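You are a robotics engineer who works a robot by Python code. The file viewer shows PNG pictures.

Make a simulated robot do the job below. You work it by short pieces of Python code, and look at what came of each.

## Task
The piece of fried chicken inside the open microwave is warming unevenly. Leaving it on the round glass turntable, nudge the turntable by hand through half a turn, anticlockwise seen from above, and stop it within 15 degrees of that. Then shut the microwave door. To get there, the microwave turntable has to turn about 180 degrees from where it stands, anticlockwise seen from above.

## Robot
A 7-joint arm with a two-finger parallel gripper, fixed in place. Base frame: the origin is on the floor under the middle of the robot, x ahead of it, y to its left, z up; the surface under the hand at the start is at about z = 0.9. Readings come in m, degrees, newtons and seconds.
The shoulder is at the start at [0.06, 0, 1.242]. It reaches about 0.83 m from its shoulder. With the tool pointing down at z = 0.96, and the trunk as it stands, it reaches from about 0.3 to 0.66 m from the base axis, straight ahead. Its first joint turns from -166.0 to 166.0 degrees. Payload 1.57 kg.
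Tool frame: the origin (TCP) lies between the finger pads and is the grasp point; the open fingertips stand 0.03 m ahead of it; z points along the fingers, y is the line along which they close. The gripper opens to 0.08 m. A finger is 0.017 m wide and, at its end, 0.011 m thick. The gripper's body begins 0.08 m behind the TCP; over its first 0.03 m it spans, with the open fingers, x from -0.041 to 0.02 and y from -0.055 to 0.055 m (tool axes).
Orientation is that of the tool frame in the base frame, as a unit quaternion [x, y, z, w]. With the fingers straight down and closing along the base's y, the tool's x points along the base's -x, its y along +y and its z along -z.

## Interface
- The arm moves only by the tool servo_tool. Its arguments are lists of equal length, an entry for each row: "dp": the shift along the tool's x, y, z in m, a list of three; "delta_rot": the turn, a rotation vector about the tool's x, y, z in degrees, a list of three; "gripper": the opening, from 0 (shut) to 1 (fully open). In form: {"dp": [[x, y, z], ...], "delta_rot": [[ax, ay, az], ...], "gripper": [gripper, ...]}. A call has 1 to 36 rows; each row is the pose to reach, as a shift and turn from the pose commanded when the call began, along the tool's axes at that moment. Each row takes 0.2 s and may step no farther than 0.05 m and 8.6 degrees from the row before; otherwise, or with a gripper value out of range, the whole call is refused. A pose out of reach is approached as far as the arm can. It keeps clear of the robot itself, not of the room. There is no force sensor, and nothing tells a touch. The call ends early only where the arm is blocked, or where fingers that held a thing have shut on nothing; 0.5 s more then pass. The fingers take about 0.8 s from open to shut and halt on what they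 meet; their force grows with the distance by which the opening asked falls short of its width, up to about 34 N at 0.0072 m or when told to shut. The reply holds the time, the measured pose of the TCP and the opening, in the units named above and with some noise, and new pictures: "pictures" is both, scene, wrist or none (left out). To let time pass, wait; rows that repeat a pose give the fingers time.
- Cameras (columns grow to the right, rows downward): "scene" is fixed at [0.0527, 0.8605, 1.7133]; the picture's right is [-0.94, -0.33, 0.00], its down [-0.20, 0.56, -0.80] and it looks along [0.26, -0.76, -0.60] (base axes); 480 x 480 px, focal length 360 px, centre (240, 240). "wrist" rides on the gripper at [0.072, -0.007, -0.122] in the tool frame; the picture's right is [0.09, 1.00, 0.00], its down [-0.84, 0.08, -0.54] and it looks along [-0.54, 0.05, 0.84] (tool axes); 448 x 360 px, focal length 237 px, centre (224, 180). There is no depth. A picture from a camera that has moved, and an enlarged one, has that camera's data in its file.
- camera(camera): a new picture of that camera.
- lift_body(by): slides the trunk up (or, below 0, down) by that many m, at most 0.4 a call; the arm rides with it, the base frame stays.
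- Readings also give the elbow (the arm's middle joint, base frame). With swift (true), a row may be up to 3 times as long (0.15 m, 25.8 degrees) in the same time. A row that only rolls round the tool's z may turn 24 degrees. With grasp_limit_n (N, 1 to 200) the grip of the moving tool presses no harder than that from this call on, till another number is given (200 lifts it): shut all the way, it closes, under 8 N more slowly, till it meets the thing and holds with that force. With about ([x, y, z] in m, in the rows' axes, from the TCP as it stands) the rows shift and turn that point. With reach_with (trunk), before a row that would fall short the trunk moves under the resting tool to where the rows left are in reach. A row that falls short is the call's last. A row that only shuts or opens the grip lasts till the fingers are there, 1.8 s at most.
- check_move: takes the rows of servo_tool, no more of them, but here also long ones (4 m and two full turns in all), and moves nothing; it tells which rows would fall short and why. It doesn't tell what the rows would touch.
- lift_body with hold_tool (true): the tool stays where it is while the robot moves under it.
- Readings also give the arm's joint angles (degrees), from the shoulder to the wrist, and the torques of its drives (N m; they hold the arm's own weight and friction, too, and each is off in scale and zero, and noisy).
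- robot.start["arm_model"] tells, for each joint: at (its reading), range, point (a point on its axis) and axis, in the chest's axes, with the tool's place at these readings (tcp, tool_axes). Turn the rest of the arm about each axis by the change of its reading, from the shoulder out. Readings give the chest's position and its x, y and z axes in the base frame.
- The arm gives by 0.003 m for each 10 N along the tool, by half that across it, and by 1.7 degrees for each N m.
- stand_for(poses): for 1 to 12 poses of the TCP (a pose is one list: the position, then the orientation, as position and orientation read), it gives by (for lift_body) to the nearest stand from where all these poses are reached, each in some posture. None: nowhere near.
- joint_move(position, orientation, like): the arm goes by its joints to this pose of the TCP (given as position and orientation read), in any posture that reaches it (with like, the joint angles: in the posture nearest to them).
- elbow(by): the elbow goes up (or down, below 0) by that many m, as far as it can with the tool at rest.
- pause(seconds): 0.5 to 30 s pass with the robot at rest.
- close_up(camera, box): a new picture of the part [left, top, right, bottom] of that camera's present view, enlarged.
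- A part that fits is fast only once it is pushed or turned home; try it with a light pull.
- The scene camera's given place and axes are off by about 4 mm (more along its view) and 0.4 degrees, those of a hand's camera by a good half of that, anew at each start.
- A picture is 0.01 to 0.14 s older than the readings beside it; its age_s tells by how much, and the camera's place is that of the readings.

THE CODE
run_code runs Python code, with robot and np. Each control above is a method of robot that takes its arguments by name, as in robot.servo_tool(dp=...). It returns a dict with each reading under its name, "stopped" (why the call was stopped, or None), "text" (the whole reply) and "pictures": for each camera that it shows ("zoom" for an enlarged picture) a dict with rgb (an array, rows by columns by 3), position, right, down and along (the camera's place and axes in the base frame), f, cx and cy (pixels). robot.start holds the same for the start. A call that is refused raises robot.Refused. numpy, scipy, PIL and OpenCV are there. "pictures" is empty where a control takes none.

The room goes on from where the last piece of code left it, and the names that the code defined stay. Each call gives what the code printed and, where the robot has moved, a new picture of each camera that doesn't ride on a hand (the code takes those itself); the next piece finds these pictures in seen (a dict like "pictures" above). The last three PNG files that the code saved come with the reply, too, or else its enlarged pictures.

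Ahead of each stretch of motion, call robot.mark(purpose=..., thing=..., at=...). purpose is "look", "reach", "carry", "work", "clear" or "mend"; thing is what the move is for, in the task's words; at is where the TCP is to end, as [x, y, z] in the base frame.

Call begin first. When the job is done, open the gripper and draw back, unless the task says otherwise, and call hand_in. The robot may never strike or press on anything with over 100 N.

Request:
begin()

```text
The code runs in /workdir/runs/start0.
clock: 0.0
position: [0.5751, 0.1483, 1.2856]
orientation: [0.0, 1.0, 0.0, 0.0]
opening: 0.0802
joint angles: [-3.1, 117.0, -88.6, 23.0, -80.0, 115.2, -151.3]
joint torques: [0.95, 13.9, 1.29, -0.14, -0.22, 0.15, 0.02]
elbow: [0.324, 0.0447, 1.3809]
trunk travel left (down, up): [-0.617, 0.373]
chest position: [0.0004, 0.0001, 1.2425]
chest axes: [[1.0, 0.0, 0.0], [0.0, 1.0, 0.0], [0.0, 0.0, 1.0]]
at 0 s; pictures: scene
```

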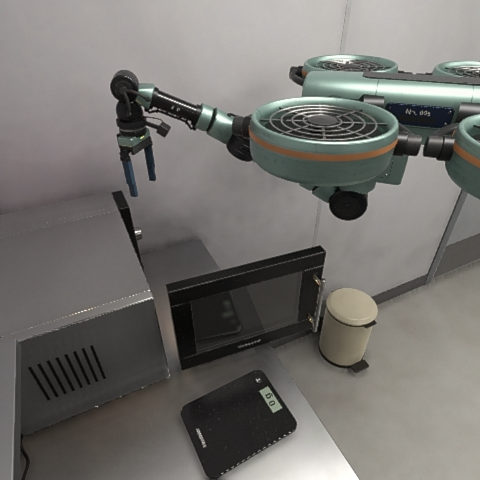

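```python
import json
from PIL import Image
print(robot.start.keys())
print(robot.start['arm_model'])
r=robot.camera(camera='wrist')
p=r['pictures']['wrist']
print({k:v for k,v in p.items() if k!='rgb'})
W0=p
Image.fromarray(p['rgb']).resize((896,720),Image.LANCZOS).save('w0.png')
r=robot.camera(camera='scene')
p=r['pictures']['scene']
S0=p
print({k:v for k,v in p.items() if k!='rgb'})
Image.fromarray(p['rgb']).resize((960,960),Image.LANCZOS).save('s0.png')
```

```text
dict_keys(['stopped', 'text', 'clock', 'position', 'orientation', 'opening', 'joint angles', 'joint torques', 'elbow', 'trunk travel left (down, up)', 'chest position', 'chest axes', 'pictures', 'arm_model'])
{'at': [-3.13, 116.99, -88.58, 23.04, -79.98, 115.16, -151.27], 'range': [[-164.0, 164.0], [-66.0, 124.0], [-147.0, 147.0], [2.0, 147.0], [-164.0, 164.0], [-115.0, 115.0], [-172.0, 172.0]], 'point': [[0.06, 0.0, 0.09], [0.06, 0.0, 0.0], [0.1401, 0.0044, 0.0408], [0.3249, 0.0447, 0.1368], [0.4134, 0.0593, 0.1825], [0.5752, 0.1481, 0.2695], [0.5753, 0.1481, 0.1995]], 'axis': [[0.0, 0.0, -1.0], [0.0545, -0.9985, 0.0], [0.8897, 0.0486, 0.4539], [-0.4517, -0.0495, 0.8908], [0.7931, 0.4351, 0.4263], [-0.481, 0.8767, 0.0001], [0.001, 0.0007, -1.0]], 'slides': [False, False, False, False, False, False, False], 'tcp': [0.5754, 0.1482, 0.0445], 'tool_axes': [[-1.0, -0.0004, -0.001], [-0.0004, 1.0, 0.0007], [0.001, 0.0007, -1.0]]}
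{'position': array([0.5024, 0.1411, 1.4088]), 'right': array([-0.0924,  0.9957,  0.0017]), 'down': array([0.8366, 0.0768, 0.5424]), 'along': array([ 0.54  ,  0.0515, -0.8401]), 'f': 237.1, 'cx': 224.0, 'cy': 180.0, 'age_s': 0.055}
{'position': array([0.0527, 0.8605, 1.7133]), 'right': array([-0.944 , -0.3301,  0.    ]), 'down': array([-0.1972,  0.564 , -0.8019]), 'along': array([ 0.2647, -0.7569, -0.5975]), 'f': 360.1, 'cx': 240.0, 'cy': 240.0, 'age_s': 0.031}
at 0 s; pictures: w0.png, s0.png
```

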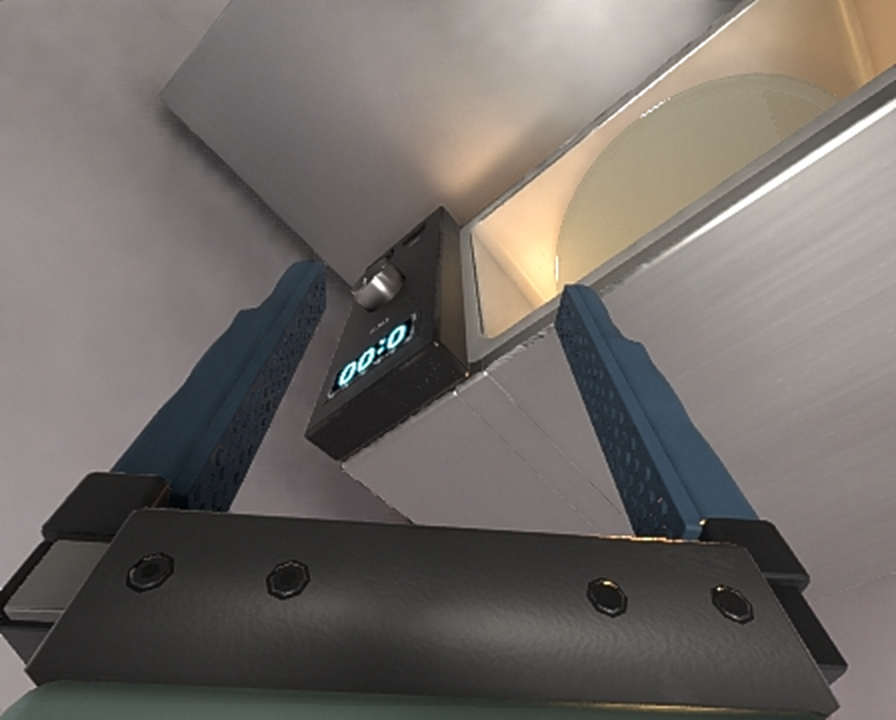

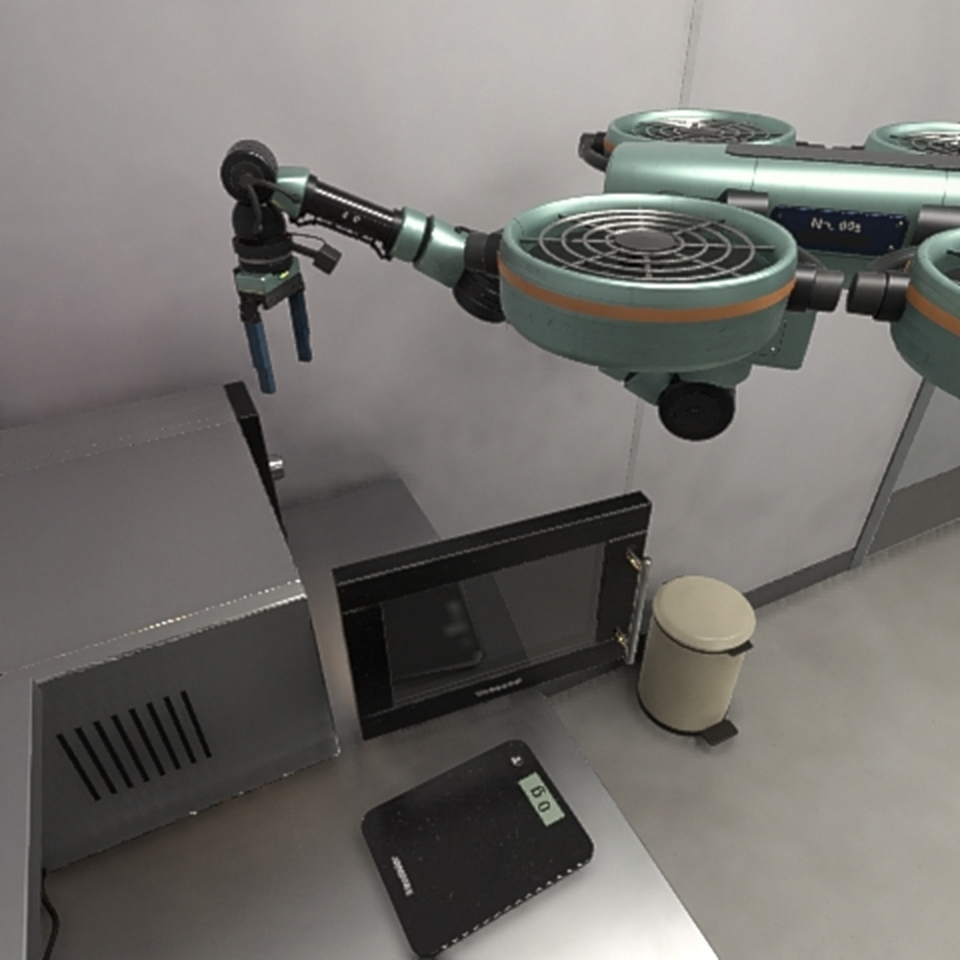

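```python
def ray(p,u,v):
    d=np.array(p['along'])+np.array(p['right'])*(u-p['cx'])/p['f']+np.array(p['down'])*(v-p['cy'])/p['f']
    return np.array(p['position']),d/np.linalg.norm(d)
def onz(p,u,v,z):
    o,d=ray(p,u,v); return o+d*(z-o[2])/d[2]
def proj(p,X):
    X=np.array(X)-p['position']; 
    z=X@p['along']
    return np.stack([p['cx']+p['f']*(X@p['right'])/z,p['cy']+p['f']*(X@p['down'])/z],-1)
def tri(*obs):
    A=np.zeros((3,3));b=np.zeros(3);R=[]
    for p,u,v in obs:
        o,d=ray(p,u,v);M=np.eye(3)-np.outer(d,d);A+=M;b+=M@o;R.append((o,M))
    X=np.linalg.solve(A,b)
    return X,[float(np.linalg.norm(M@(X-o))) for o,M in R]
def zoom(cam,box,name):
    r=robot.close_up(camera=cam,box=box);p=r['pictures']['zoom']
    im=Image.fromarray(p['rgb']); print(name,im.size,p['f'],p['cx'],p['cy'])
    im.save(name);return p
np.set_printoptions(precision=4,suppress=True)
Z1=zoom('scene',[80,170,200,290],'z1.png')
Z2=zoom('scene',[130,230,350,450],'z2.png')
Z3=zoom('wrist',[220,0,448,200],'z3.png')
```

```text
z1.png (480, 480) 1440.6 640.0 280.0
z2.png (480, 480) 785.8 240.0 21.8
z3.png (448, 360) 426.8 44.8 324.0
at 0 s; pictures: z1.png, z2.png, z3.png
```

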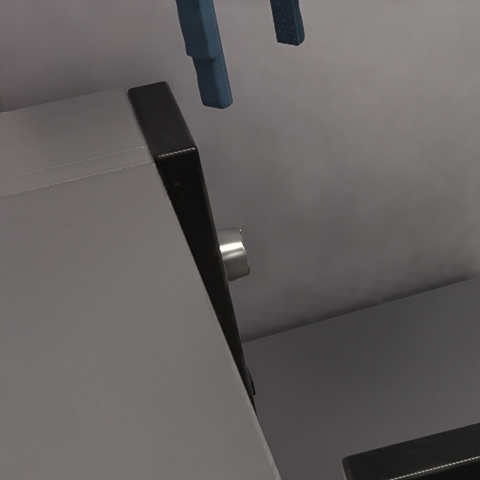

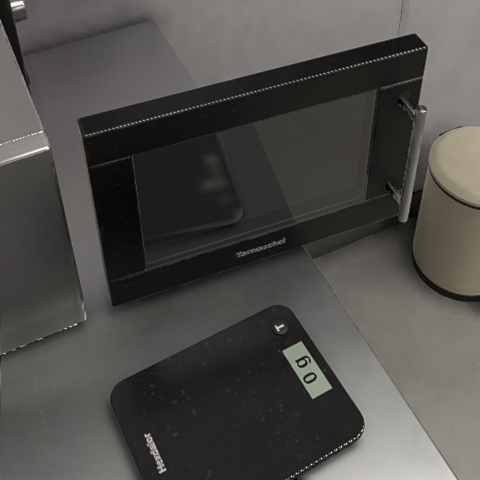

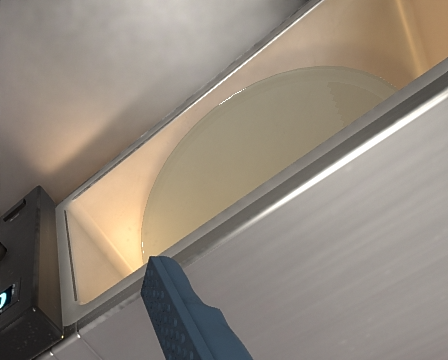

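```python
for a,b in [((126,89),(343,463)),((165,82),(305,435)),((196,149),(436,343)),((158,156),(468,374))]:
    print(tri((Z1,*a),(W0,b[0]/2,b[1]/2)))
print('counter corner',tri((S0,397/2,476/2),(W0,161/2,96/2)))
print('body front-left bottom',onz(Z2,86,320,0.91), 'top',[onz(Z2,47,140,z) for z in (1.17,1.19,1.21)])
for z in (0.91,0.92): print('door bottom',onz(Z2,113,305,z),onz(Z2,400,214,z))
for z in (1.17,1.19,1.21): print('door top',onz(Z2,79,119,z),onz(Z2,83,136,z),onz(Z2,415,34,z),onz(Z2,428,47,z))
print('counter edge',onz(S0,717/2,959/2,.9),onz(S0,397/2,476/2,.9))
print('scale',[onz(S0,u/2,v/2,.92) for u,v in [(362,820),(520,738),(596,850),(425,958)]])
print('panel bottom',onz(W0,443/2,207/2,.91),onz(W0,461/2,228/2,.91),onz(W0,745/2,0,.91))
```

```text
(array([0.7276, 0.0944, 1.1872]), [0.0016608120990976272, 0.001660812099097612])
(array([0.7103, 0.0704, 1.1832]), [0.0010140664446869746, 0.001014066444686852])
(array([0.6343, 0.1467, 1.1838]), [0.0019577021401921886, 0.0019577021401923573])
(array([0.6515, 0.1663, 1.1862]), [0.0020173708077962675, 0.0020173708077961916])
counter corner (array([ 0.5596, -0.1175,  0.9103]), [0.0005209527327016609, 0.0005209527327016411])
body front-left bottom [0.3866 0.4346 0.91  ] top [array([0.4059, 0.4134, 1.17  ]), array([0.3929, 0.4298, 1.19  ]), array([0.3799, 0.4463, 1.21  ])]
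door bottom [0.3664 0.4072 0.91  ] [0.0773 0.166  0.91  ]
door bottom [0.3625 0.4128 0.92  ] [0.0769 0.1746 0.92  ]
door top [0.3909 0.3774 1.17  ] [0.3758 0.3971 1.17  ] [0.0985 0.1286 1.17  ] [0.0811 0.1476 1.17  ]
door top [0.3785 0.3952 1.19  ] [0.3639 0.4142 1.19  ] [0.0968 0.1556 1.19  ] [0.08   0.1738 1.19  ]
door top [0.366 0.413 1.21 ] [0.352  0.4313 1.21  ] [0.0951 0.1825 1.21  ] [0.079  0.2001 1.21  ]
counter edge [-0.0747  0.5078  0.9   ] [ 0.5664 -0.1296  0.9   ]
scale [array([0.3179, 0.5057, 0.92  ]), array([0.1797, 0.3466, 0.92  ]), array([0.0616, 0.4516, 0.92  ]), array([0.1973, 0.6096, 0.92  ])]
panel bottom [0.6356 0.1491 0.91  ] [0.6557 0.17   0.91  ] [0.4414 0.3871 0.91  ]
at 0 s; pictures: none, as the robot has not moved
```

```python
from scipy.spatial.transform import Rotation as Rot, Slerp
from scipy.optimize import least_squares
O=np.array([0.39,0.433,0]);U=np.array([1,-1,0])/2**.5;N=np.array([1,1,0])/2**.5;Zv=np.array([0,0,1.])
def B(u,n,z): return O+U*u+N*n+Zv*z
def M(X): X=np.array(X)-O; return np.stack([X@U,X@N,X@Zv],-1)
rim=[(141,250),(145,208),(160,170),(185,133),(220,103),(245,88),(280,72),(320,66),(360,72),(395,90)]
for z in (0.93,0.945,0.96):
    P=np.array([M(onz(Z3,u,v,z)) for u,v in rim])
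    s=least_squares(lambda c:np.hypot(P[:,0]-c[0],P[:,1]-c[1])-c[2],[.19,.16,.14]);print(z,s.x,np.abs(s.fun).max())
def onn(p,u,v,n):
    o,d=ray(p,u,v); t=(n-(o-O)@N)/(d@N); return M(o+d*t)
print('opening',onn(Z3,66,203,0),onn(Z3,78,304,0),onn(Z3,320,2,0),onn(Z3,446,58,0))
AM=robot.start['arm_model']
def fk(q,chest=np.array([0,0,1.2425])):
    R=np.eye(3);t=np.zeros(3);pts=[];axs=[]
    for i in range(7):
        p=np.array(AM['point'][i]);a=np.array(AM['axis'][i]);a/=np.linalg.norm(a)
        pts.append(R@p+t+chest);axs.append(R@a)
        Ri=Rot.from_rotvec(a*np.radians(q[i]-AM['at'][i])).as_matrix()
        t=t+R@(p-Ri@p);R=R@Ri
    return R@np.array(AM['tcp'])+t+chest,R@np.array(AM['tool_axes']).T,np.array(pts),np.array(axs)
def ori(head,pitch,roll=0):
    h=np.radians(head);p=np.radians(pitch);f=np.array([np.cos(h),np.sin(h),0])
    z=np.cos(p)*f-np.sin(p)*Zv;x=np.sin(p)*f+np.cos(p)*Zv
    return Rot.from_matrix(np.stack([x,np.cross(z,x),z],1))*Rot.from_euler('z',roll,degrees=True)
CMD=[np.array(robot.start['position']),Rot.from_quat(robot.start['orientation'])]
def rows(poses,g):
    p0,R0=CMD
    g=list(np.broadcast_to(g,(len(poses),)).astype(float))
    return dict(dp=[R0.inv().apply(p-p0).tolist() for p,R in poses],delta_rot=[(R0.inv()*R).as_rotvec(degrees=True).tolist() for p,R in poses],gripper=[float(x) for x in g])
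def go(poses,g,**k):
    r=robot.servo_tool(**rows(poses,g),**k)
    CMD[0],CMD[1]=poses[-1]
    print(r['text']);print('M',M(r['position']),'err',np.array(r['position'])-CMD[0],(CMD[1].inv()*Rot.from_quat(r['orientation'])).as_rotvec(degrees=True))
    return r
def ss(t): t=np.clip(t,0,1); return t*t*(3-2*t)
def trap(t,a=.2):
    t=np.clip(t,0,1);v=1/(1-a)
    return v*t*t/(2*a) if t<a else (1-v*(1-t)**2/(2*a) if t>1-a else v*(t-a/2))
print(M(CMD[0]),(ori(45,90,-135).inv()*CMD[1]).magnitude())
a=M(CMD[0]);b=np.array([0.17,-0.07,1.045])
P1=[]
for i in range(1,25):
    s=trap(i/24)
    P1.append((B(*(a+(b-a)*s+np.array([0,-0.05*np.sin(np.pi*s),0]))),ori(45,90-65*s,-135*(1-s))))
print(robot.check_move(**rows(P1,1)))
```

```text
0.93 [0.1875 0.1769 0.1565] 0.0008142923423429815
0.945 [0.1906 0.1674 0.1516] 0.0007887823834211438
0.96 [0.1937 0.1579 0.1467] 0.0007632720149492178
opening [0.3595 0.     0.9362] [0.3614 0.     1.1578] [0.08   0.     0.9467] [0.1391 0.     1.1664]
[ 0.3322 -0.0704  1.2856] 2.303328157969851e-16
{'stopped': None, 'text': 'every row is in reach', 'every row is in reach': '', 'pictures': {}}
at 0 s; pictures: scene
```

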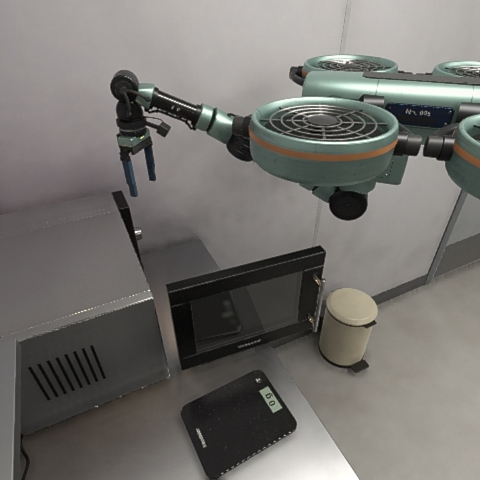

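```python
RNG=np.array(AM['range'])
def ik(p,R,q0,chest=np.array([0,0,1.2425])):
    def f(q):
        t,Rm,_,_=fk(q,chest)
        return np.r_[(t-p)*1000,(Rot.from_matrix(Rm)*R.inv()).as_rotvec()*300,(q-q0)*0.02]
    s=least_squares(f,np.clip(q0,RNG[:,0]+.01,RNG[:,1]-.01),bounds=(RNG[:,0],RNG[:,1]));return s.x,np.abs(s.fun[:6]).max()
def sim(P,q,step=3,chest=np.array([0,0,1.2425])):
    q=np.array(q,float)
    for i,(p,R) in enumerate(P):
        q,e=ik(p,R,q,chest)
        if i%step==step-1 or i==len(P)-1:
            t,Rm,pts,_=fk(q,chest);print(i,q.round(0),round(e,1),'el',M(pts[3]).round(2),'wr',M(pts[5]).round(2),'cam',M(p+R.apply([.072,-.007,-.122])).round(2),'tip',M(p+R.apply([0,0,.03])).round(2))
    return q
q1=sim(P1,robot.start['joint angles'])
```

```text
2 [  10.  116.  -83.   47.  -75.  109. -132.] 0.0 el [ 0.28 -0.36  1.38] wr [ 0.32 -0.09  1.5 ] cam [ 0.27 -0.13  1.39] tip [ 0.32 -0.08  1.24]
5 [  28.  113.  -77.   78.  -72.   95. -100.] 0.0 el [ 0.33 -0.43  1.36] wr [ 0.3  -0.15  1.46] cam [ 0.24 -0.15  1.35] tip [ 0.3  -0.09  1.21]
8 [ 40. 109. -75. 100. -76.  79. -68.] 0.0 el [ 0.35 -0.48  1.35] wr [ 0.28 -0.2   1.41] cam [ 0.2  -0.17  1.31] tip [ 0.28 -0.1   1.18]
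11 [ 47. 104. -77. 117. -87.  66. -37.] 0.0 el [ 0.36 -0.52  1.32] wr [ 0.25 -0.24  1.36] cam [ 0.18 -0.17  1.28] tip [ 0.25 -0.1   1.14]
14 [  49.   95.  -82.  128. -108.   59.   -4.] 0.0 el [ 0.37 -0.53  1.27] wr [ 0.23 -0.27  1.29] cam [ 0.17 -0.16  1.25] tip [ 0.23 -0.09  1.11]
17 [  48.   78.  -89.  134. -134.   59.   22.] 0.0 el [ 0.37 -0.52  1.18] wr [ 0.2  -0.28  1.23] cam [ 0.16 -0.16  1.21] tip [ 0.2  -0.07  1.07]
20 [  48.   59.  -95.  133. -155.   58.   36.] 0.0 el [ 0.33 -0.52  1.09] wr [ 0.18 -0.28  1.16] cam [ 0.16 -0.15  1.18] tip [ 0.18 -0.05  1.04]
23 [  49.   52.  -97.  132. -162.   55.   40.] 0.0 el [ 0.31 -0.53  1.06] wr [ 0.17 -0.27  1.14] cam [ 0.16 -0.15  1.16] tip [ 0.17 -0.04  1.03]
at 0 s; pictures: none, as the robot has not moved
```

```python
robot.mark(purpose='reach',thing='glass turntable',at=P1[-1][0].tolist())
r=go(P1,np.clip(1-np.arange(1,25)/12,0,1),pictures='wrist')
W1=r['pictures']['wrist']
Image.fromarray(W1['rgb']).resize((896,720),Image.LANCZOS).save('w1.png')
```

```text
clock: 5.2
position: [0.4617, 0.2645, 1.0459]
orientation: [0.78, 0.323, 0.496, -0.204]
opening: 0.0002
joint angles: [48.5, 55.1, -97.6, 131.5, -161.8, 54.9, 42.7]
joint torques: [0.68, 5.86, 3.91, 3.7, -0.8, -0.54, 0.07]
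elbow: [0.2425, -0.1637, 1.0681]
joints allow a turn about the tool's z of: [180.0, -220.0]
trunk travel left (down, up): [-0.617, 0.373]
chest position: [-0.0011, -0.0, 1.242]
chest axes: [[1.0, 0.0, 0.0], [0.0, 1.0, 0.0], [0.0, 0.0, 1.0]]
M [ 0.1698 -0.0684  1.0459] err [0.001  0.0012 0.0009] [-0.1344 -0.1473 -0.0747]
at 5 s; pictures: scene, w1.png
```

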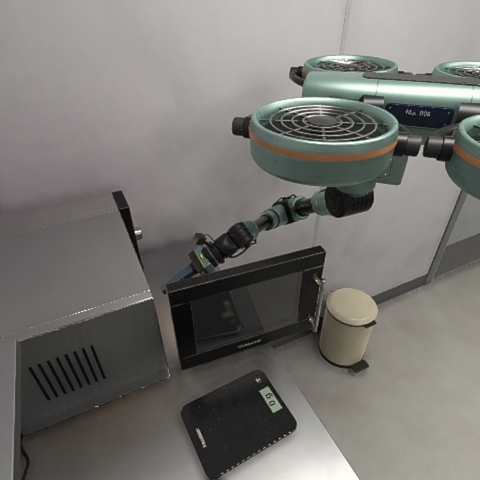

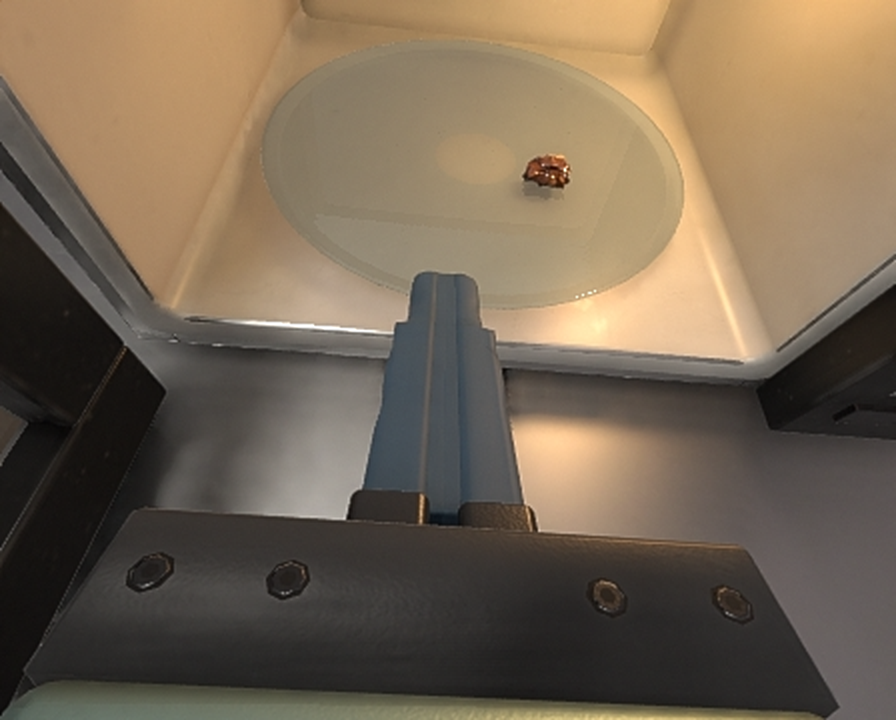

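```python
R1=r
def zoom(cam,box,name,k=2):
    r=robot.close_up(camera=cam,box=box);p=r['pictures']['zoom']
    im=Image.fromarray(p['rgb']); print(name,im.size,p['f'],p['cx'],p['cy'],p['position'])
    if name: im.resize((im.size[0]*k,im.size[1]*k),Image.LANCZOS).save(name)
    return p
Z4=zoom('wrist',[124,0,348,180],'z4.png')
Z5=zoom('wrist',[210,50,297,120],'z5.png')
Z6=zoom('wrist',[124,70,236,160],'z6.png')
```

```text
z4.png (448, 360) 474.2 200.0 360.0 [0.4001 0.2125 1.1627]
z5.png (448, 360) 1219.4 72.3 668.6 [0.4001 0.2125 1.1627]
z6.png (448, 360) 948.4 400.0 440.0 [0.4001 0.2125 1.1627]
at 5 s; pictures: z4.png, z5.png, z6.png
```

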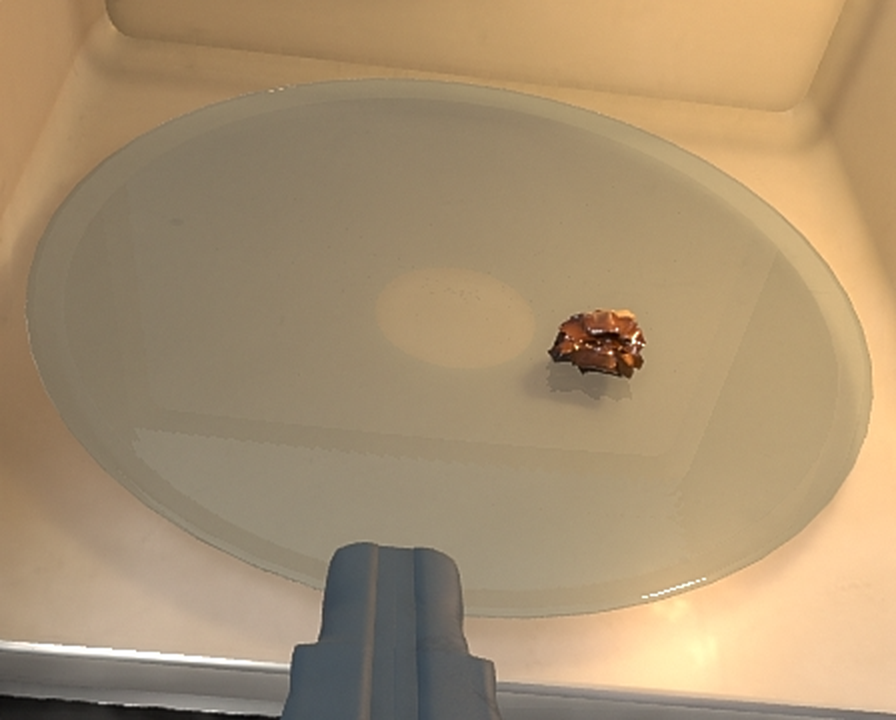

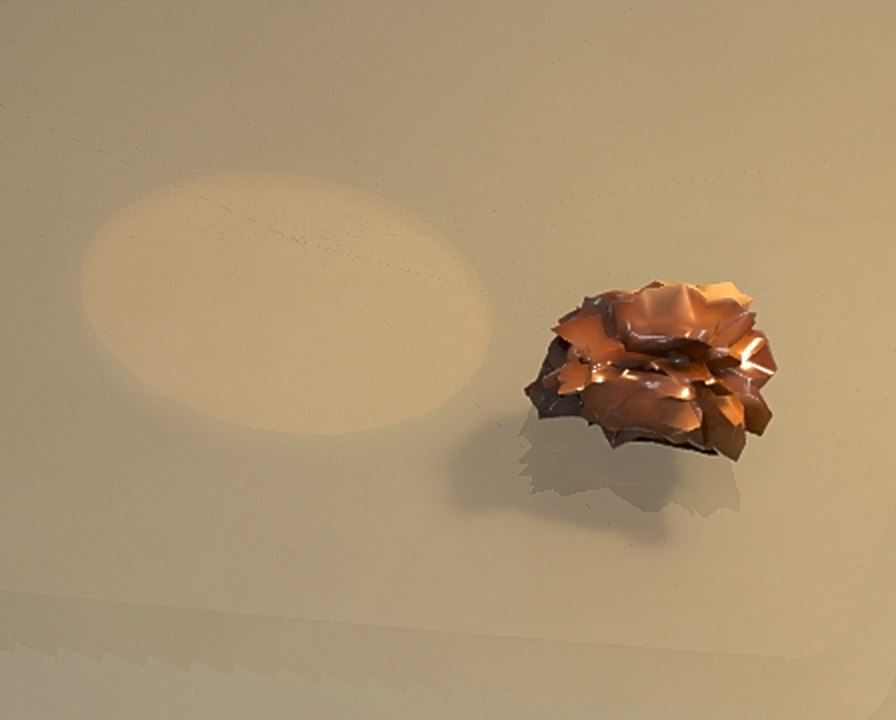

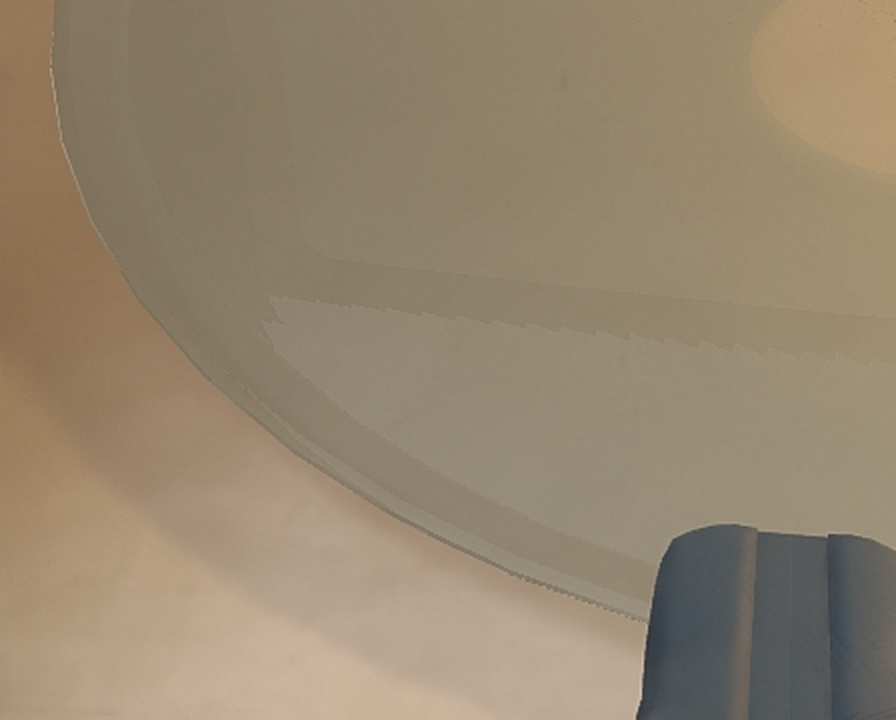

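```python
rim4=np.array([(27,300),(45,230),(100,165),(200,108),(280,88),(390,78),(500,87),(600,113),(700,157),(800,230),(855,310),(872,385),(850,470),(790,540),(700,588),(600,613),(520,617),(320,590),(200,537),(100,461),(45,380)])/2
for z in (0.94,0.95,0.96,0.97):
    P=np.array([M(onz(Z4,u,v,z)) for u,v in rim4])
    s=least_squares(lambda c:np.hypot(P[:,0]-c[0],P[:,1]-c[1])-c[2],[.19,.16,.14]);print(z,s.x,np.abs(s.fun).max())
def res(c,sets):
    P=np.array([M(onz(p,u,v,c[3])) for p,pts in sets for u,v in pts]);return np.hypot(P[:,0]-c[0],P[:,1]-c[1])-c[2]
s=least_squares(res,[.19,.16,.14,.95],args=([(Z3,rim),(Z4,rim4)],));print(s.x,s.fun)
print('hub',M(onz(Z5,286/2,302/2,.95)),'chicken',[M(onz(Z5,655/2,368/2,z)) for z in (.955,.96,.965)])
X,e=tri((W0,443/2,207/2),(W1,769/2,428/2));print('panel bottom front',M(X),e)
X,e=tri((W0,461/2,228/2),(W1,757/2,385/2));print('panel bottom back',M(X),e)
print('opening',onn(W1,160/2,308/2,0),onn(W1,775/2,355/2,0),onn(W1,0,75/2,0),onn(W1,895/2,255/2,0))
print('door',M(onz(W1,166/2,391/2,.915)),M(onz(W1,124/2,345/2,.915)),M(onz(W1,135/2,335/2,.915)))
print('fingertip px',[proj(W1,CMD[0]+CMD[1].apply([x,y,.03]))*2 for x in (.0085,-.0085) for y in (-.011,.011)])
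```

```text
0.94 [0.193  0.1922 0.1624] 0.0010789809977729825
0.95 [0.1917 0.1769 0.1551] 0.0010305312886745022
0.96 [0.1903 0.1616 0.1478] 0.0009820812420505698
0.97 [0.189  0.1463 0.1405] 0.0009336312772101618
[0.1912 0.1598 0.1475 0.9608] [ 0.0027  0.0023  0.0021  0.0027  0.0009  0.0001  0.0008 -0.0005 -0.0022
 -0.0026  0.0003  0.0008  0.0005  0.0013  0.0004  0.0009  0.0011 -0.0002
 -0.001  -0.0008 -0.0018 -0.0021 -0.002  -0.001  -0.0005 -0.0001 -0.0006
  0.0002 -0.0006 -0.0006 -0.0006]
hub [0.1897 0.1581 0.95  ] chicken [array([0.2402, 0.1444, 0.955 ]), array([0.2384, 0.1373, 0.96  ]), array([0.2365, 0.1303, 0.965 ])]
panel bottom front [ 0.3725 -0.0272  0.9177] [0.001504994648895223, 0.0015049946488952142]
panel bottom back [0.3713 0.0002 0.9214] [0.0013118230985467165, 0.0013118230985467432]
opening [0.024  0.     0.9546] [ 0.3575 -0.      0.9566] [0.0246 0.     1.0723] [ 0.3555 -0.      1.0342]
door [ 0.0207 -0.0284  0.915 ] [-0.013  -0.0004  0.915 ] [-0.0095  0.0071  0.915 ]
fingertip px [array([417.6597, 276.1141]), array([481.6691, 281.5975]), array([414.9405, 320.0105]), array([475.5341, 324.9072])]
at 5 s; pictures: none, as the robot has not moved
```

```python
C=np.array([0.190,0.160]);RC=0.108
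TIP=np.array([-0.0075,0,0.029])
def tip_pose(ang,z,r=None,pitch=30):
    r=RC if r is None else r
    a=np.radians(ang);R=ori(45-12*np.cos(a),pitch)
    return (B(C[0]+r*np.cos(a),C[1]+r*np.sin(a),z)-R.apply(TIP),R)
def line(A,Bp,n,zf=None):
    sl=Slerp([0,1],Rot.concatenate([A[1],Bp[1]]));out=[]
    for i in range(1,n+1):
        s=float(np.clip(trap(i/n),0,1));p=A[0]+(Bp[0]-A[0])*s
        if zf: p[2]=A[0][2]+(Bp[0][2]-A[0][2])*zf(s)
        out.append((p,sl(s)))
    return out
P2=line(CMD,tip_pose(180,0.966),12,zf=lambda s:1-(1-s)**2)
ARC=[tip_pose(180+180*i/24,0.952) for i in range(1,25)]
q=sim(P2,R1['joint angles'],2);sim(ARC,q)
print(robot.check_move(**rows(P2+ARC,0))['text'])
Zs=zoom('scene',[150,200,270,320],'zs.png')
```

```text
1 [  45.   54.  -97.  128. -162.   53.   42.] 0.0 el [ 0.31 -0.51  1.07] wr [ 0.17 -0.26  1.13] cam [ 0.16 -0.13  1.15] tip [ 0.16 -0.02  1.02]
3 [  35.   55.  -94.  118. -161.   50.   42.] 0.0 el [ 0.31 -0.47  1.07] wr [ 0.16 -0.21  1.12] cam [ 0.14 -0.09  1.13] tip [0.14 0.02 1.  ]
5 [  25.   56.  -91.  107. -159.   45.   41.] 0.0 el [ 0.3  -0.43  1.08] wr [ 0.15 -0.16  1.11] cam [ 0.13 -0.04  1.12] tip [0.13 0.06 0.99]
7 [  15.   60.  -88.   95. -155.   40.   40.] 0.0 el [ 0.28 -0.38  1.09] wr [ 0.14 -0.12  1.1 ] cam [0.11 0.01 1.11] tip [0.11 0.1  0.98]
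9 [   5.   64.  -86.   82. -147.   35.   37.] 0.0 el [ 0.26 -0.34  1.11] wr [ 0.13 -0.07  1.1 ] cam [0.1  0.05 1.11] tip [0.09 0.15 0.97]
11 [   1.   67.  -86.   76. -143.   32.   34.] 0.0 el [ 0.25 -0.33  1.12] wr [ 0.13 -0.05  1.1 ] cam [0.09 0.07 1.11] tip [0.08 0.16 0.97]
2 [   9.   61.  -88.   87. -151.   36.   37.] 0.0 el [ 0.27 -0.36  1.1 ] wr [ 0.13 -0.09  1.09] cam [0.1  0.03 1.1 ] tip [0.09 0.12 0.96]
5 [  18.   58.  -90.   97. -155.   41.   39.] 0.0 el [ 0.29 -0.4   1.08] wr [ 0.15 -0.13  1.09] cam [ 0.12 -0.01  1.1 ] tip [0.11 0.09 0.96]
8 [  25.   56.  -92.  102. -157.   43.   40.] 0.0 el [ 0.3  -0.43  1.08] wr [ 0.17 -0.16  1.09] cam [ 0.15 -0.03  1.1 ] tip [0.15 0.06 0.96]
11 [  29.   56.  -92.  102. -158.   44.   40.] 0.0 el [ 0.3  -0.44  1.07] wr [ 0.19 -0.16  1.09] cam [ 0.18 -0.04  1.1 ] tip [0.19 0.06 0.96]
14 [  29.   56.  -90.   98. -158.   43.   41.] 0.0 el [ 0.31 -0.44  1.08] wr [ 0.21 -0.16  1.09] cam [ 0.22 -0.03  1.1 ] tip [0.23 0.06 0.96]
17 [  25.   58.  -86.   90. -158.   42.   42.] 0.0 el [ 0.3  -0.42  1.09] wr [ 0.23 -0.13  1.09] cam [ 0.25 -0.01  1.1 ] tip [0.27 0.09 0.96]
20 [  18.   61.  -83.   78. -156.   38.   42.] 0.0 el [ 0.29 -0.39  1.1 ] wr [ 0.25 -0.09  1.09] cam [0.27 0.03 1.1 ] tip [0.29 0.12 0.96]
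23 [   8.   65.  -81.   63. -151.   33.   41.] 0.0 el [ 0.27 -0.35  1.12] wr [ 0.25 -0.05  1.09] cam [0.27 0.07 1.1 ] tip [0.3  0.16 0.96]
every row is in reach
zs.png (480, 480) 1440.6 360.0 160.0 [0.0527 0.8605 1.7133]
at 5 s; pictures: scene, zs.png
```

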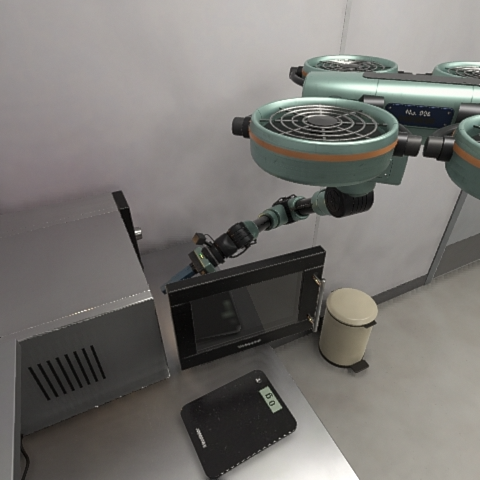

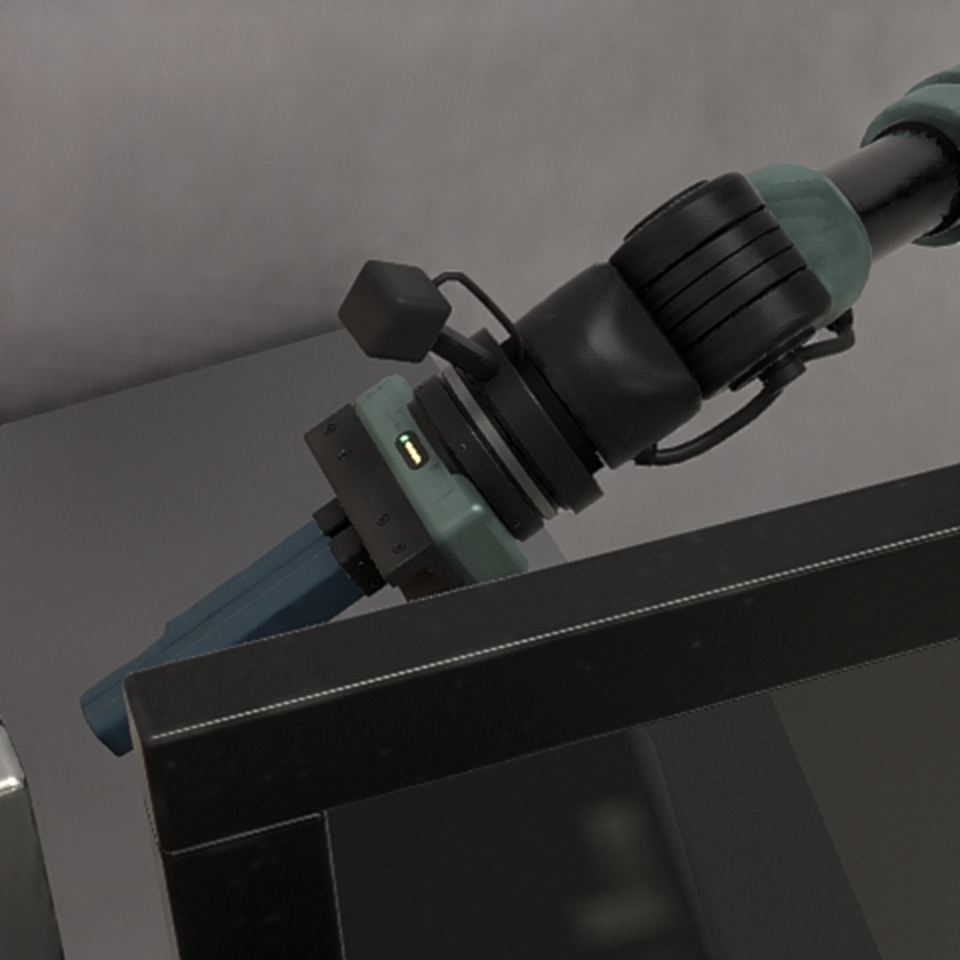

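```python
P2=line(CMD,tip_pose(180,0.967),12,zf=lambda s:1-(1-s)**2.5)
robot.mark(purpose='reach',thing='glass turntable',at=P2[-1][0].tolist())
R2=go(P2,0,pictures='wrist')
W2=R2['pictures']['wrist']
Image.fromarray(W2['rgb']).resize((896,720),Image.LANCZOS).save('w2.png')
Z7=zoom('wrist',[160,100,284,200],'z7.png')
```

```text
clock: 7.9
position: [0.5497, 0.4714, 0.9884]
orientation: [0.76, 0.412, 0.442, -0.239]
opening: 0.0002
joint angles: [0.5, 66.0, -85.4, 75.2, -143.2, 32.2, 33.6]
joint torques: [1.31, 12.22, 4.67, 3.17, -0.56, -0.62, 0.06]
elbow: [0.3355, 0.0263, 1.1218]
joints allow a turn about the tool's z of: [200.0, -270.0]
trunk travel left (down, up): [-0.617, 0.373]
chest position: [-0.0, 0.0009, 1.2431]
chest axes: [[1.0, 0.0, 0.0], [0.0, 1.0, -0.0001], [0.0, 0.0001, 1.0]]
M [0.0858 0.1401 0.9884] err [0.0002 0.0012 0.0004] [-0.1186  0.3339  0.0067]
z7.png (448, 360) 853.6 231.2 288.0 [0.5061 0.4163 1.112 ]
at 8 s; pictures: scene, w2.png, z7.png
```

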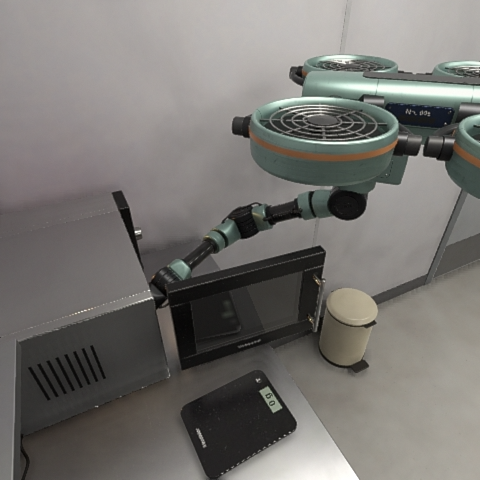

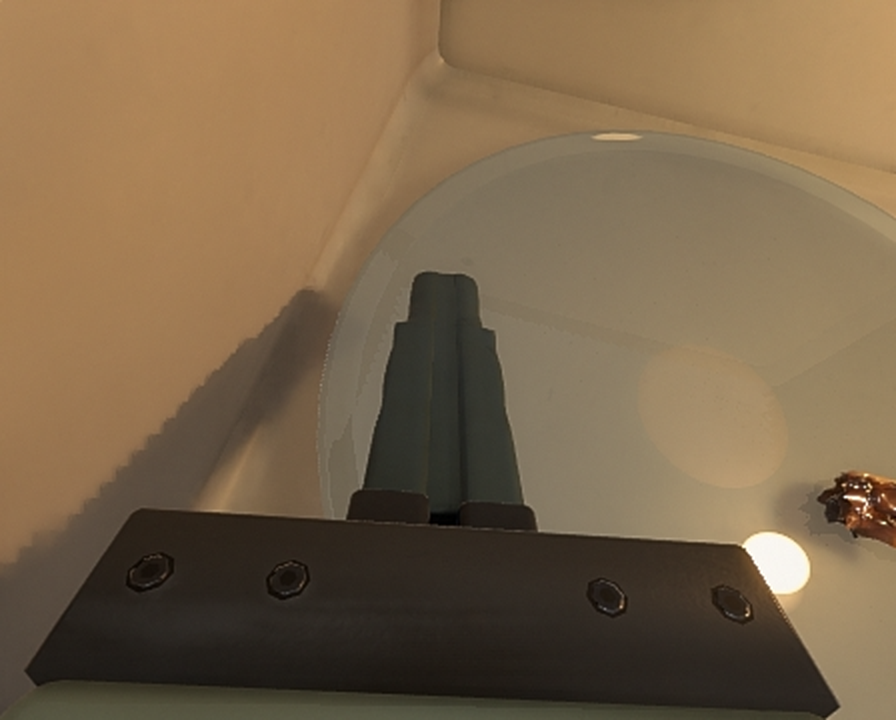

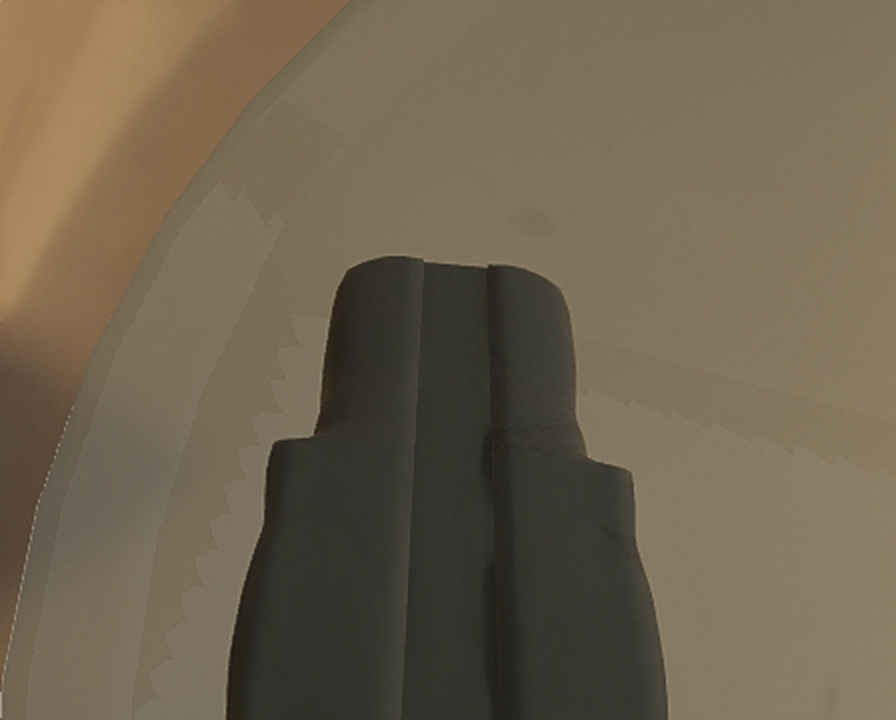

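```python
for o in [((Z7,265,110.5),(Z4,88,111)),((Z7,833/2,345),(Z6,563/2,39)),((W2,713/2,416/2),(Z5,143,151))]:
    X,e=tri(*o);m=M(X);print(m,e,'r,ang',np.hypot(*(m[:2]-C)),np.degrees(np.arctan2(m[1]-C[1],m[0]-C[0])))
rim2=np.array([(318,420),(325,355),(350,290),(400,218),(450,176),(520,143),(610,130),(700,139),(800,171),(890,226),(328,510)])/2
s=least_squares(res,[.19,.16,.14,.95],args=([(W2,rim2),(Z4,rim4)],));print(s.x,np.abs(s.fun).max())
Z8=zoom('wrist',[310,160,448,290],'z8.png')
Z9=zoom('wrist',[224,50,448,230],'z9.png')
import cv2
def enh(p,name,g=8):
    a=p['rgb'].astype(np.float32).mean(2);b=cv2.GaussianBlur(a,(0,0),1.2)-cv2.GaussianBlur(a,(0,0),10)
    Image.fromarray(np.clip(128+g*b,0,255).astype(np.uint8)).resize((896,720)).save(name)
print(robot.camera(camera='wrist')['text'])
```

```text
[0.0806 0.2083 0.9446] [3.0028780460709797e-05, 3.002878046059876e-05] r,ang 0.119590508489177 156.17033677241818
[0.1273 0.1561 0.944 ] [0.0003097643609619643, 0.00030976436096179385] r,ang 0.0628681740693354 -176.44704737395918
[0.1902 0.1628 0.9469] [0.00015708490775583596, 0.00015708490775601414] r,ang 0.0027697513418576997 85.6179607751431
[0.1901 0.1647 0.1491 0.9577] 0.0068778900983667846
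z8.png (448, 360) 656.6 -172.3 55.4 [0.5061 0.4163 1.112 ]
z9.png (448, 360) 474.2 0.0 260.0 [0.5061 0.4163 1.112 ]
taken
at 8 s; pictures: z8.png, z9.png
```

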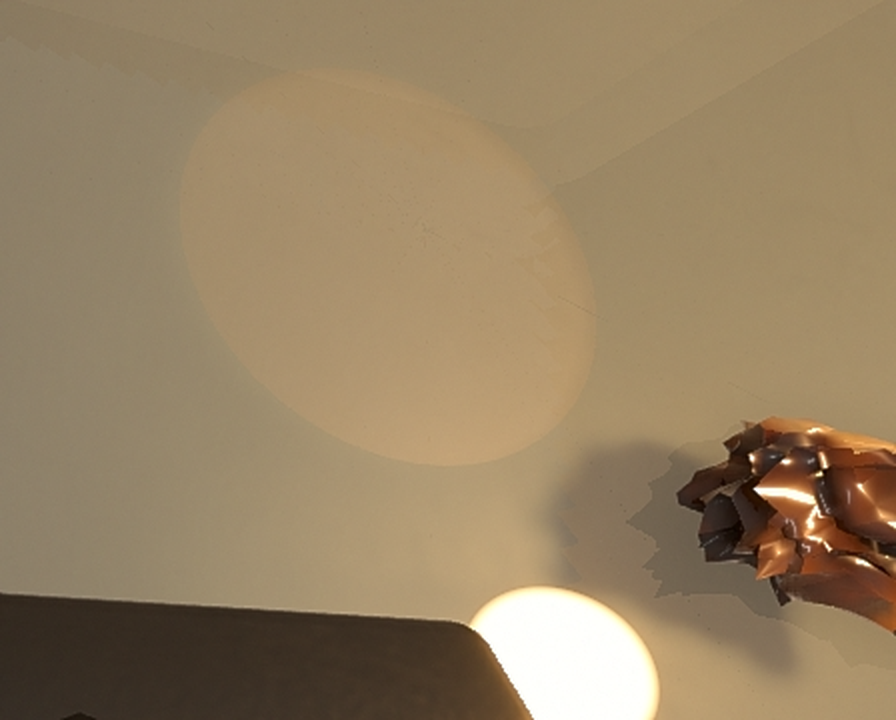

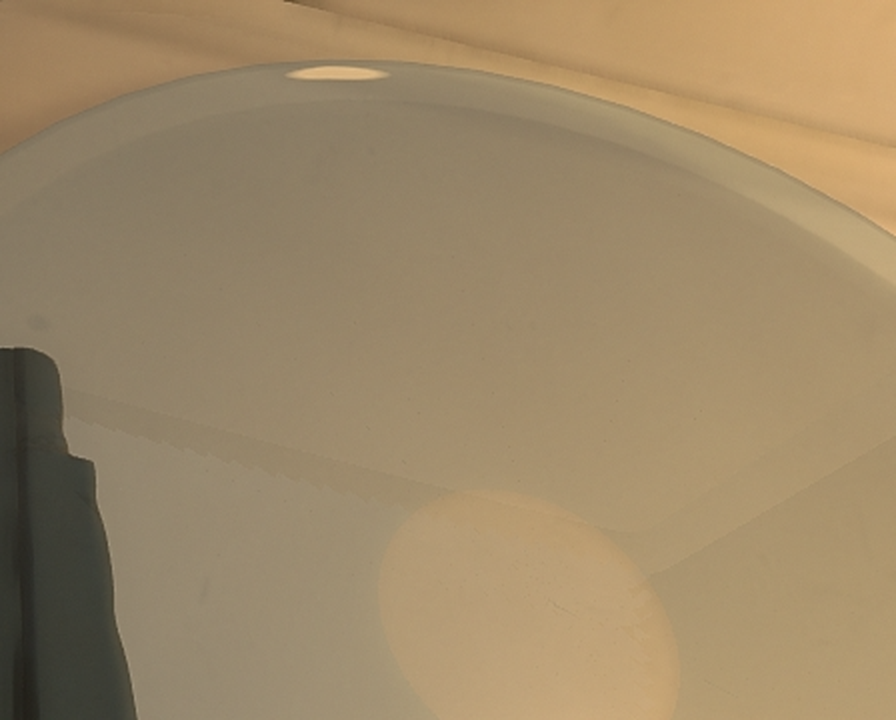

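```python
print(s.fun)
for nm,o in [('centre',((Z8,427/2,230/2),(Z5,297/2,238/2))),('vertex',((Z8,677/2,498/2),(Z5,525/2,388/2))),('mirror',((Z8,627/2,521/2),(Z5,517/2,472/2))),('v2',((Z8,707/2,561/2),(Z5,539/2,417/2))),('m2',((Z8,654/2,597/2),(Z5,532/2,492/2)))]:
    X,e=tri(*o);print(nm,M(X),e)
rim9=np.array([(0,155),(100,106),(200,76),(330,60),(450,65),(600,98),(750,153),(890,232)])/2
rim7=np.array([(350,0),(250,103),(165,218),(95,345),(40,500),(4,680)])/2
s=least_squares(res,[.19,.16,.14,.95],args=([(Z9,rim9),(Z7,rim7),(Z4,rim4)],));print(s.x,s.fun)
print(Z7['along'],Z8['along'],Z9['along'],W2['along'],W2['position'])
def enh(p,name,g=20):
    a=p['rgb'].astype(np.float32).mean(2);b=a-cv2.GaussianBlur(a,(0,0),4)
    Image.fromarray(np.clip(128+g*b,0,255).astype(np.uint8)).resize((896,720)).save(name)
enh(Z5,'e5.png');enh(Z8,'e8.png')
```

```text
[-0.0002  0.0005 -0.0002 -0.0001  0.0006  0.0017  0.0011 -0.     -0.0015
 -0.0069 -0.0015 -0.0004 -0.     -0.0003  0.0009  0.0002  0.0011  0.0018
  0.0009  0.0005  0.0011  0.0002 -0.0001 -0.0001  0.0007  0.0009  0.001
  0.0003  0.0005 -0.0006 -0.0009 -0.0012]
centre [0.1905 0.1649 0.9555] [4.4421867535039154e-05, 4.4421867534855504e-05]
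vertex [0.2216 0.1368 0.9553] [0.0001109902729755618, 0.00011099027297552214]
mirror [0.2239 0.1366 0.9426] [0.0006476408576716076, 0.0006476408576716277]
v2 [0.223  0.1291 0.9568] [8.539093244057878e-05, 8.539093244075547e-05]
m2 [0.224  0.1265 0.9468] [5.281269411107487e-05, 5.281269411076776e-05]
[0.1907 0.166  0.15   0.9571] [-0.0001 -0.0006 -0.0005 -0.      0.0006  0.      0.0008 -0.0001  0.0003
  0.      0.      0.0002  0.0001  0.0001 -0.0002  0.0001 -0.0004  0.0005
 -0.0003  0.0004  0.0009 -0.0001 -0.0005  0.0001 -0.0007 -0.0009 -0.0007
  0.0003  0.0006  0.0009  0.0003  0.0007 -0.0003 -0.0006 -0.0009]
[ 0.2938  0.36   -0.8855] [ 0.2938  0.36   -0.8855] [ 0.2938  0.36   -0.8855] [ 0.2938  0.36   -0.8855] [0.5061 0.4163 1.112 ]
at 8 s; pictures: e5.png, e8.png
```

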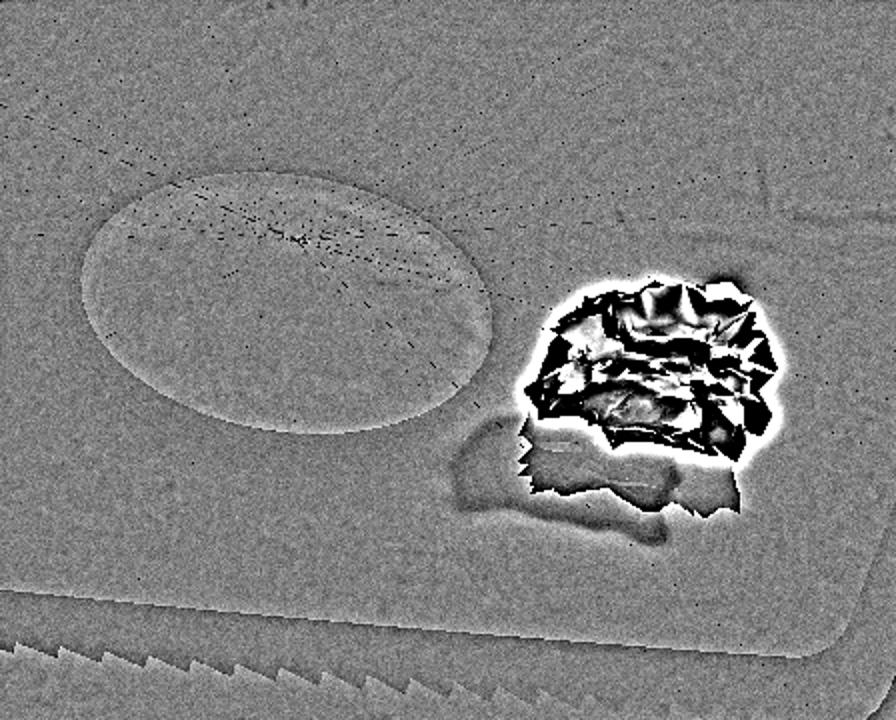

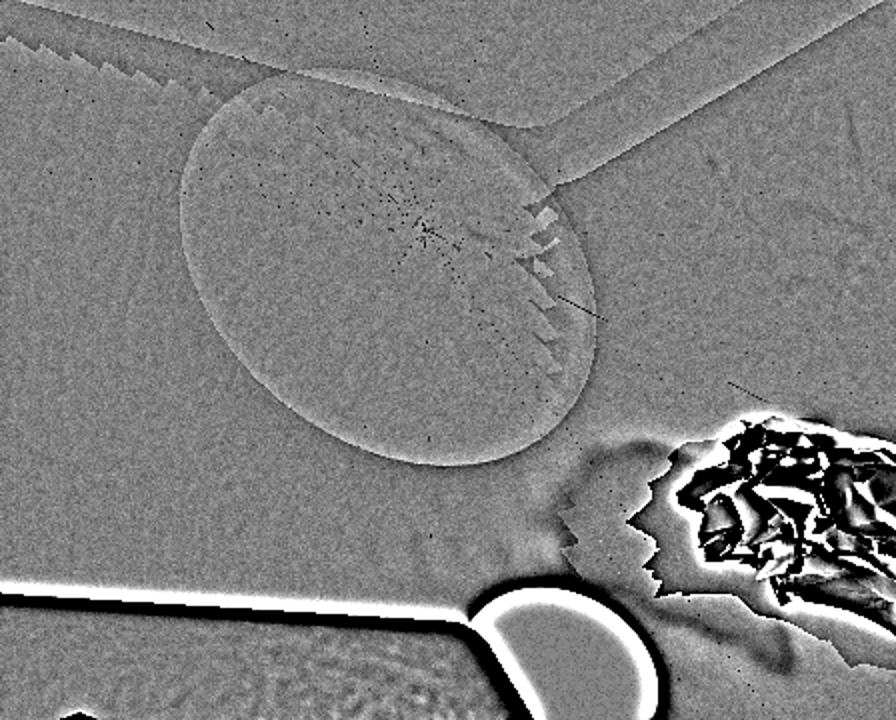

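```python
C=np.array([0.1905,0.165])
def Jtip(r):
    t,Rm,pts,axs=fk(r['joint angles'],np.array(r['chest position']));tip=t+Rm@TIP
    return np.cross(axs,tip-pts)
def touch(r,ref):
    J=Jtip(r);d=np.array(r['joint torques'])-ref['joint torques']
    w=np.array([1,1,1,1,3,3,3])
    F=np.linalg.lstsq(-J*w[:,None],d*w,rcond=None)[0]
    tip=M(np.array(r['position'])+Rot.from_quat(r['orientation']).apply(TIP))
    print('dtau',d,'per N up',-J[:,2],'F(u,n,z)',np.array([F@U,F@N,F[2]]),'tip',tip);return F
A0=182
P3=line(CMD,tip_pose(A0,0.9545),4)
robot.mark(purpose='reach',thing='glass turntable',at=P3[-1][0].tolist())
R3=go(P3,0,pictures='wrist');touch(R3,R2)
W3=R3['pictures']['wrist']
Image.fromarray(W3['rgb']).resize((896,720),Image.LANCZOS).save('w3.png')
```

```text
clock: 9.0
position: [0.5508, 0.4714, 0.9776]
orientation: [0.761, 0.412, 0.442, -0.238]
opening: 0.0002
joint angles: [0.3, 64.7, -85.6, 74.0, -144.3, 31.0, 33.5]
joint torques: [0.65, 11.91, 4.73, 2.78, -0.5, -0.76, 0.04]
elbow: [0.335, 0.0263, 1.1183]
joints allow a turn about the tool's z of: [190.0, -270.0]
trunk travel left (down, up): [-0.617, 0.373]
chest position: [-0.0, 0.0008, 1.2431]
chest axes: [[1.0, 0.0, 0.0], [0.0, 1.0, 0.0], [0.0, 0.0, 1.0]]
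M [0.0865 0.1409 0.9776] err [0.     0.0007 0.0021] [-0.2267  0.2361  0.0001]
dtau [-0.66 -0.31  0.06 -0.39  0.06 -0.14 -0.02] per N up [-0.     -0.5004 -0.4444 -0.2141  0.0619  0.1808  0.    ] F(u,n,z) [ 0.8828 -3.5941  1.5982] tip [0.0822 0.1619 0.9567]
at 9 s; pictures: scene, w3.png
```

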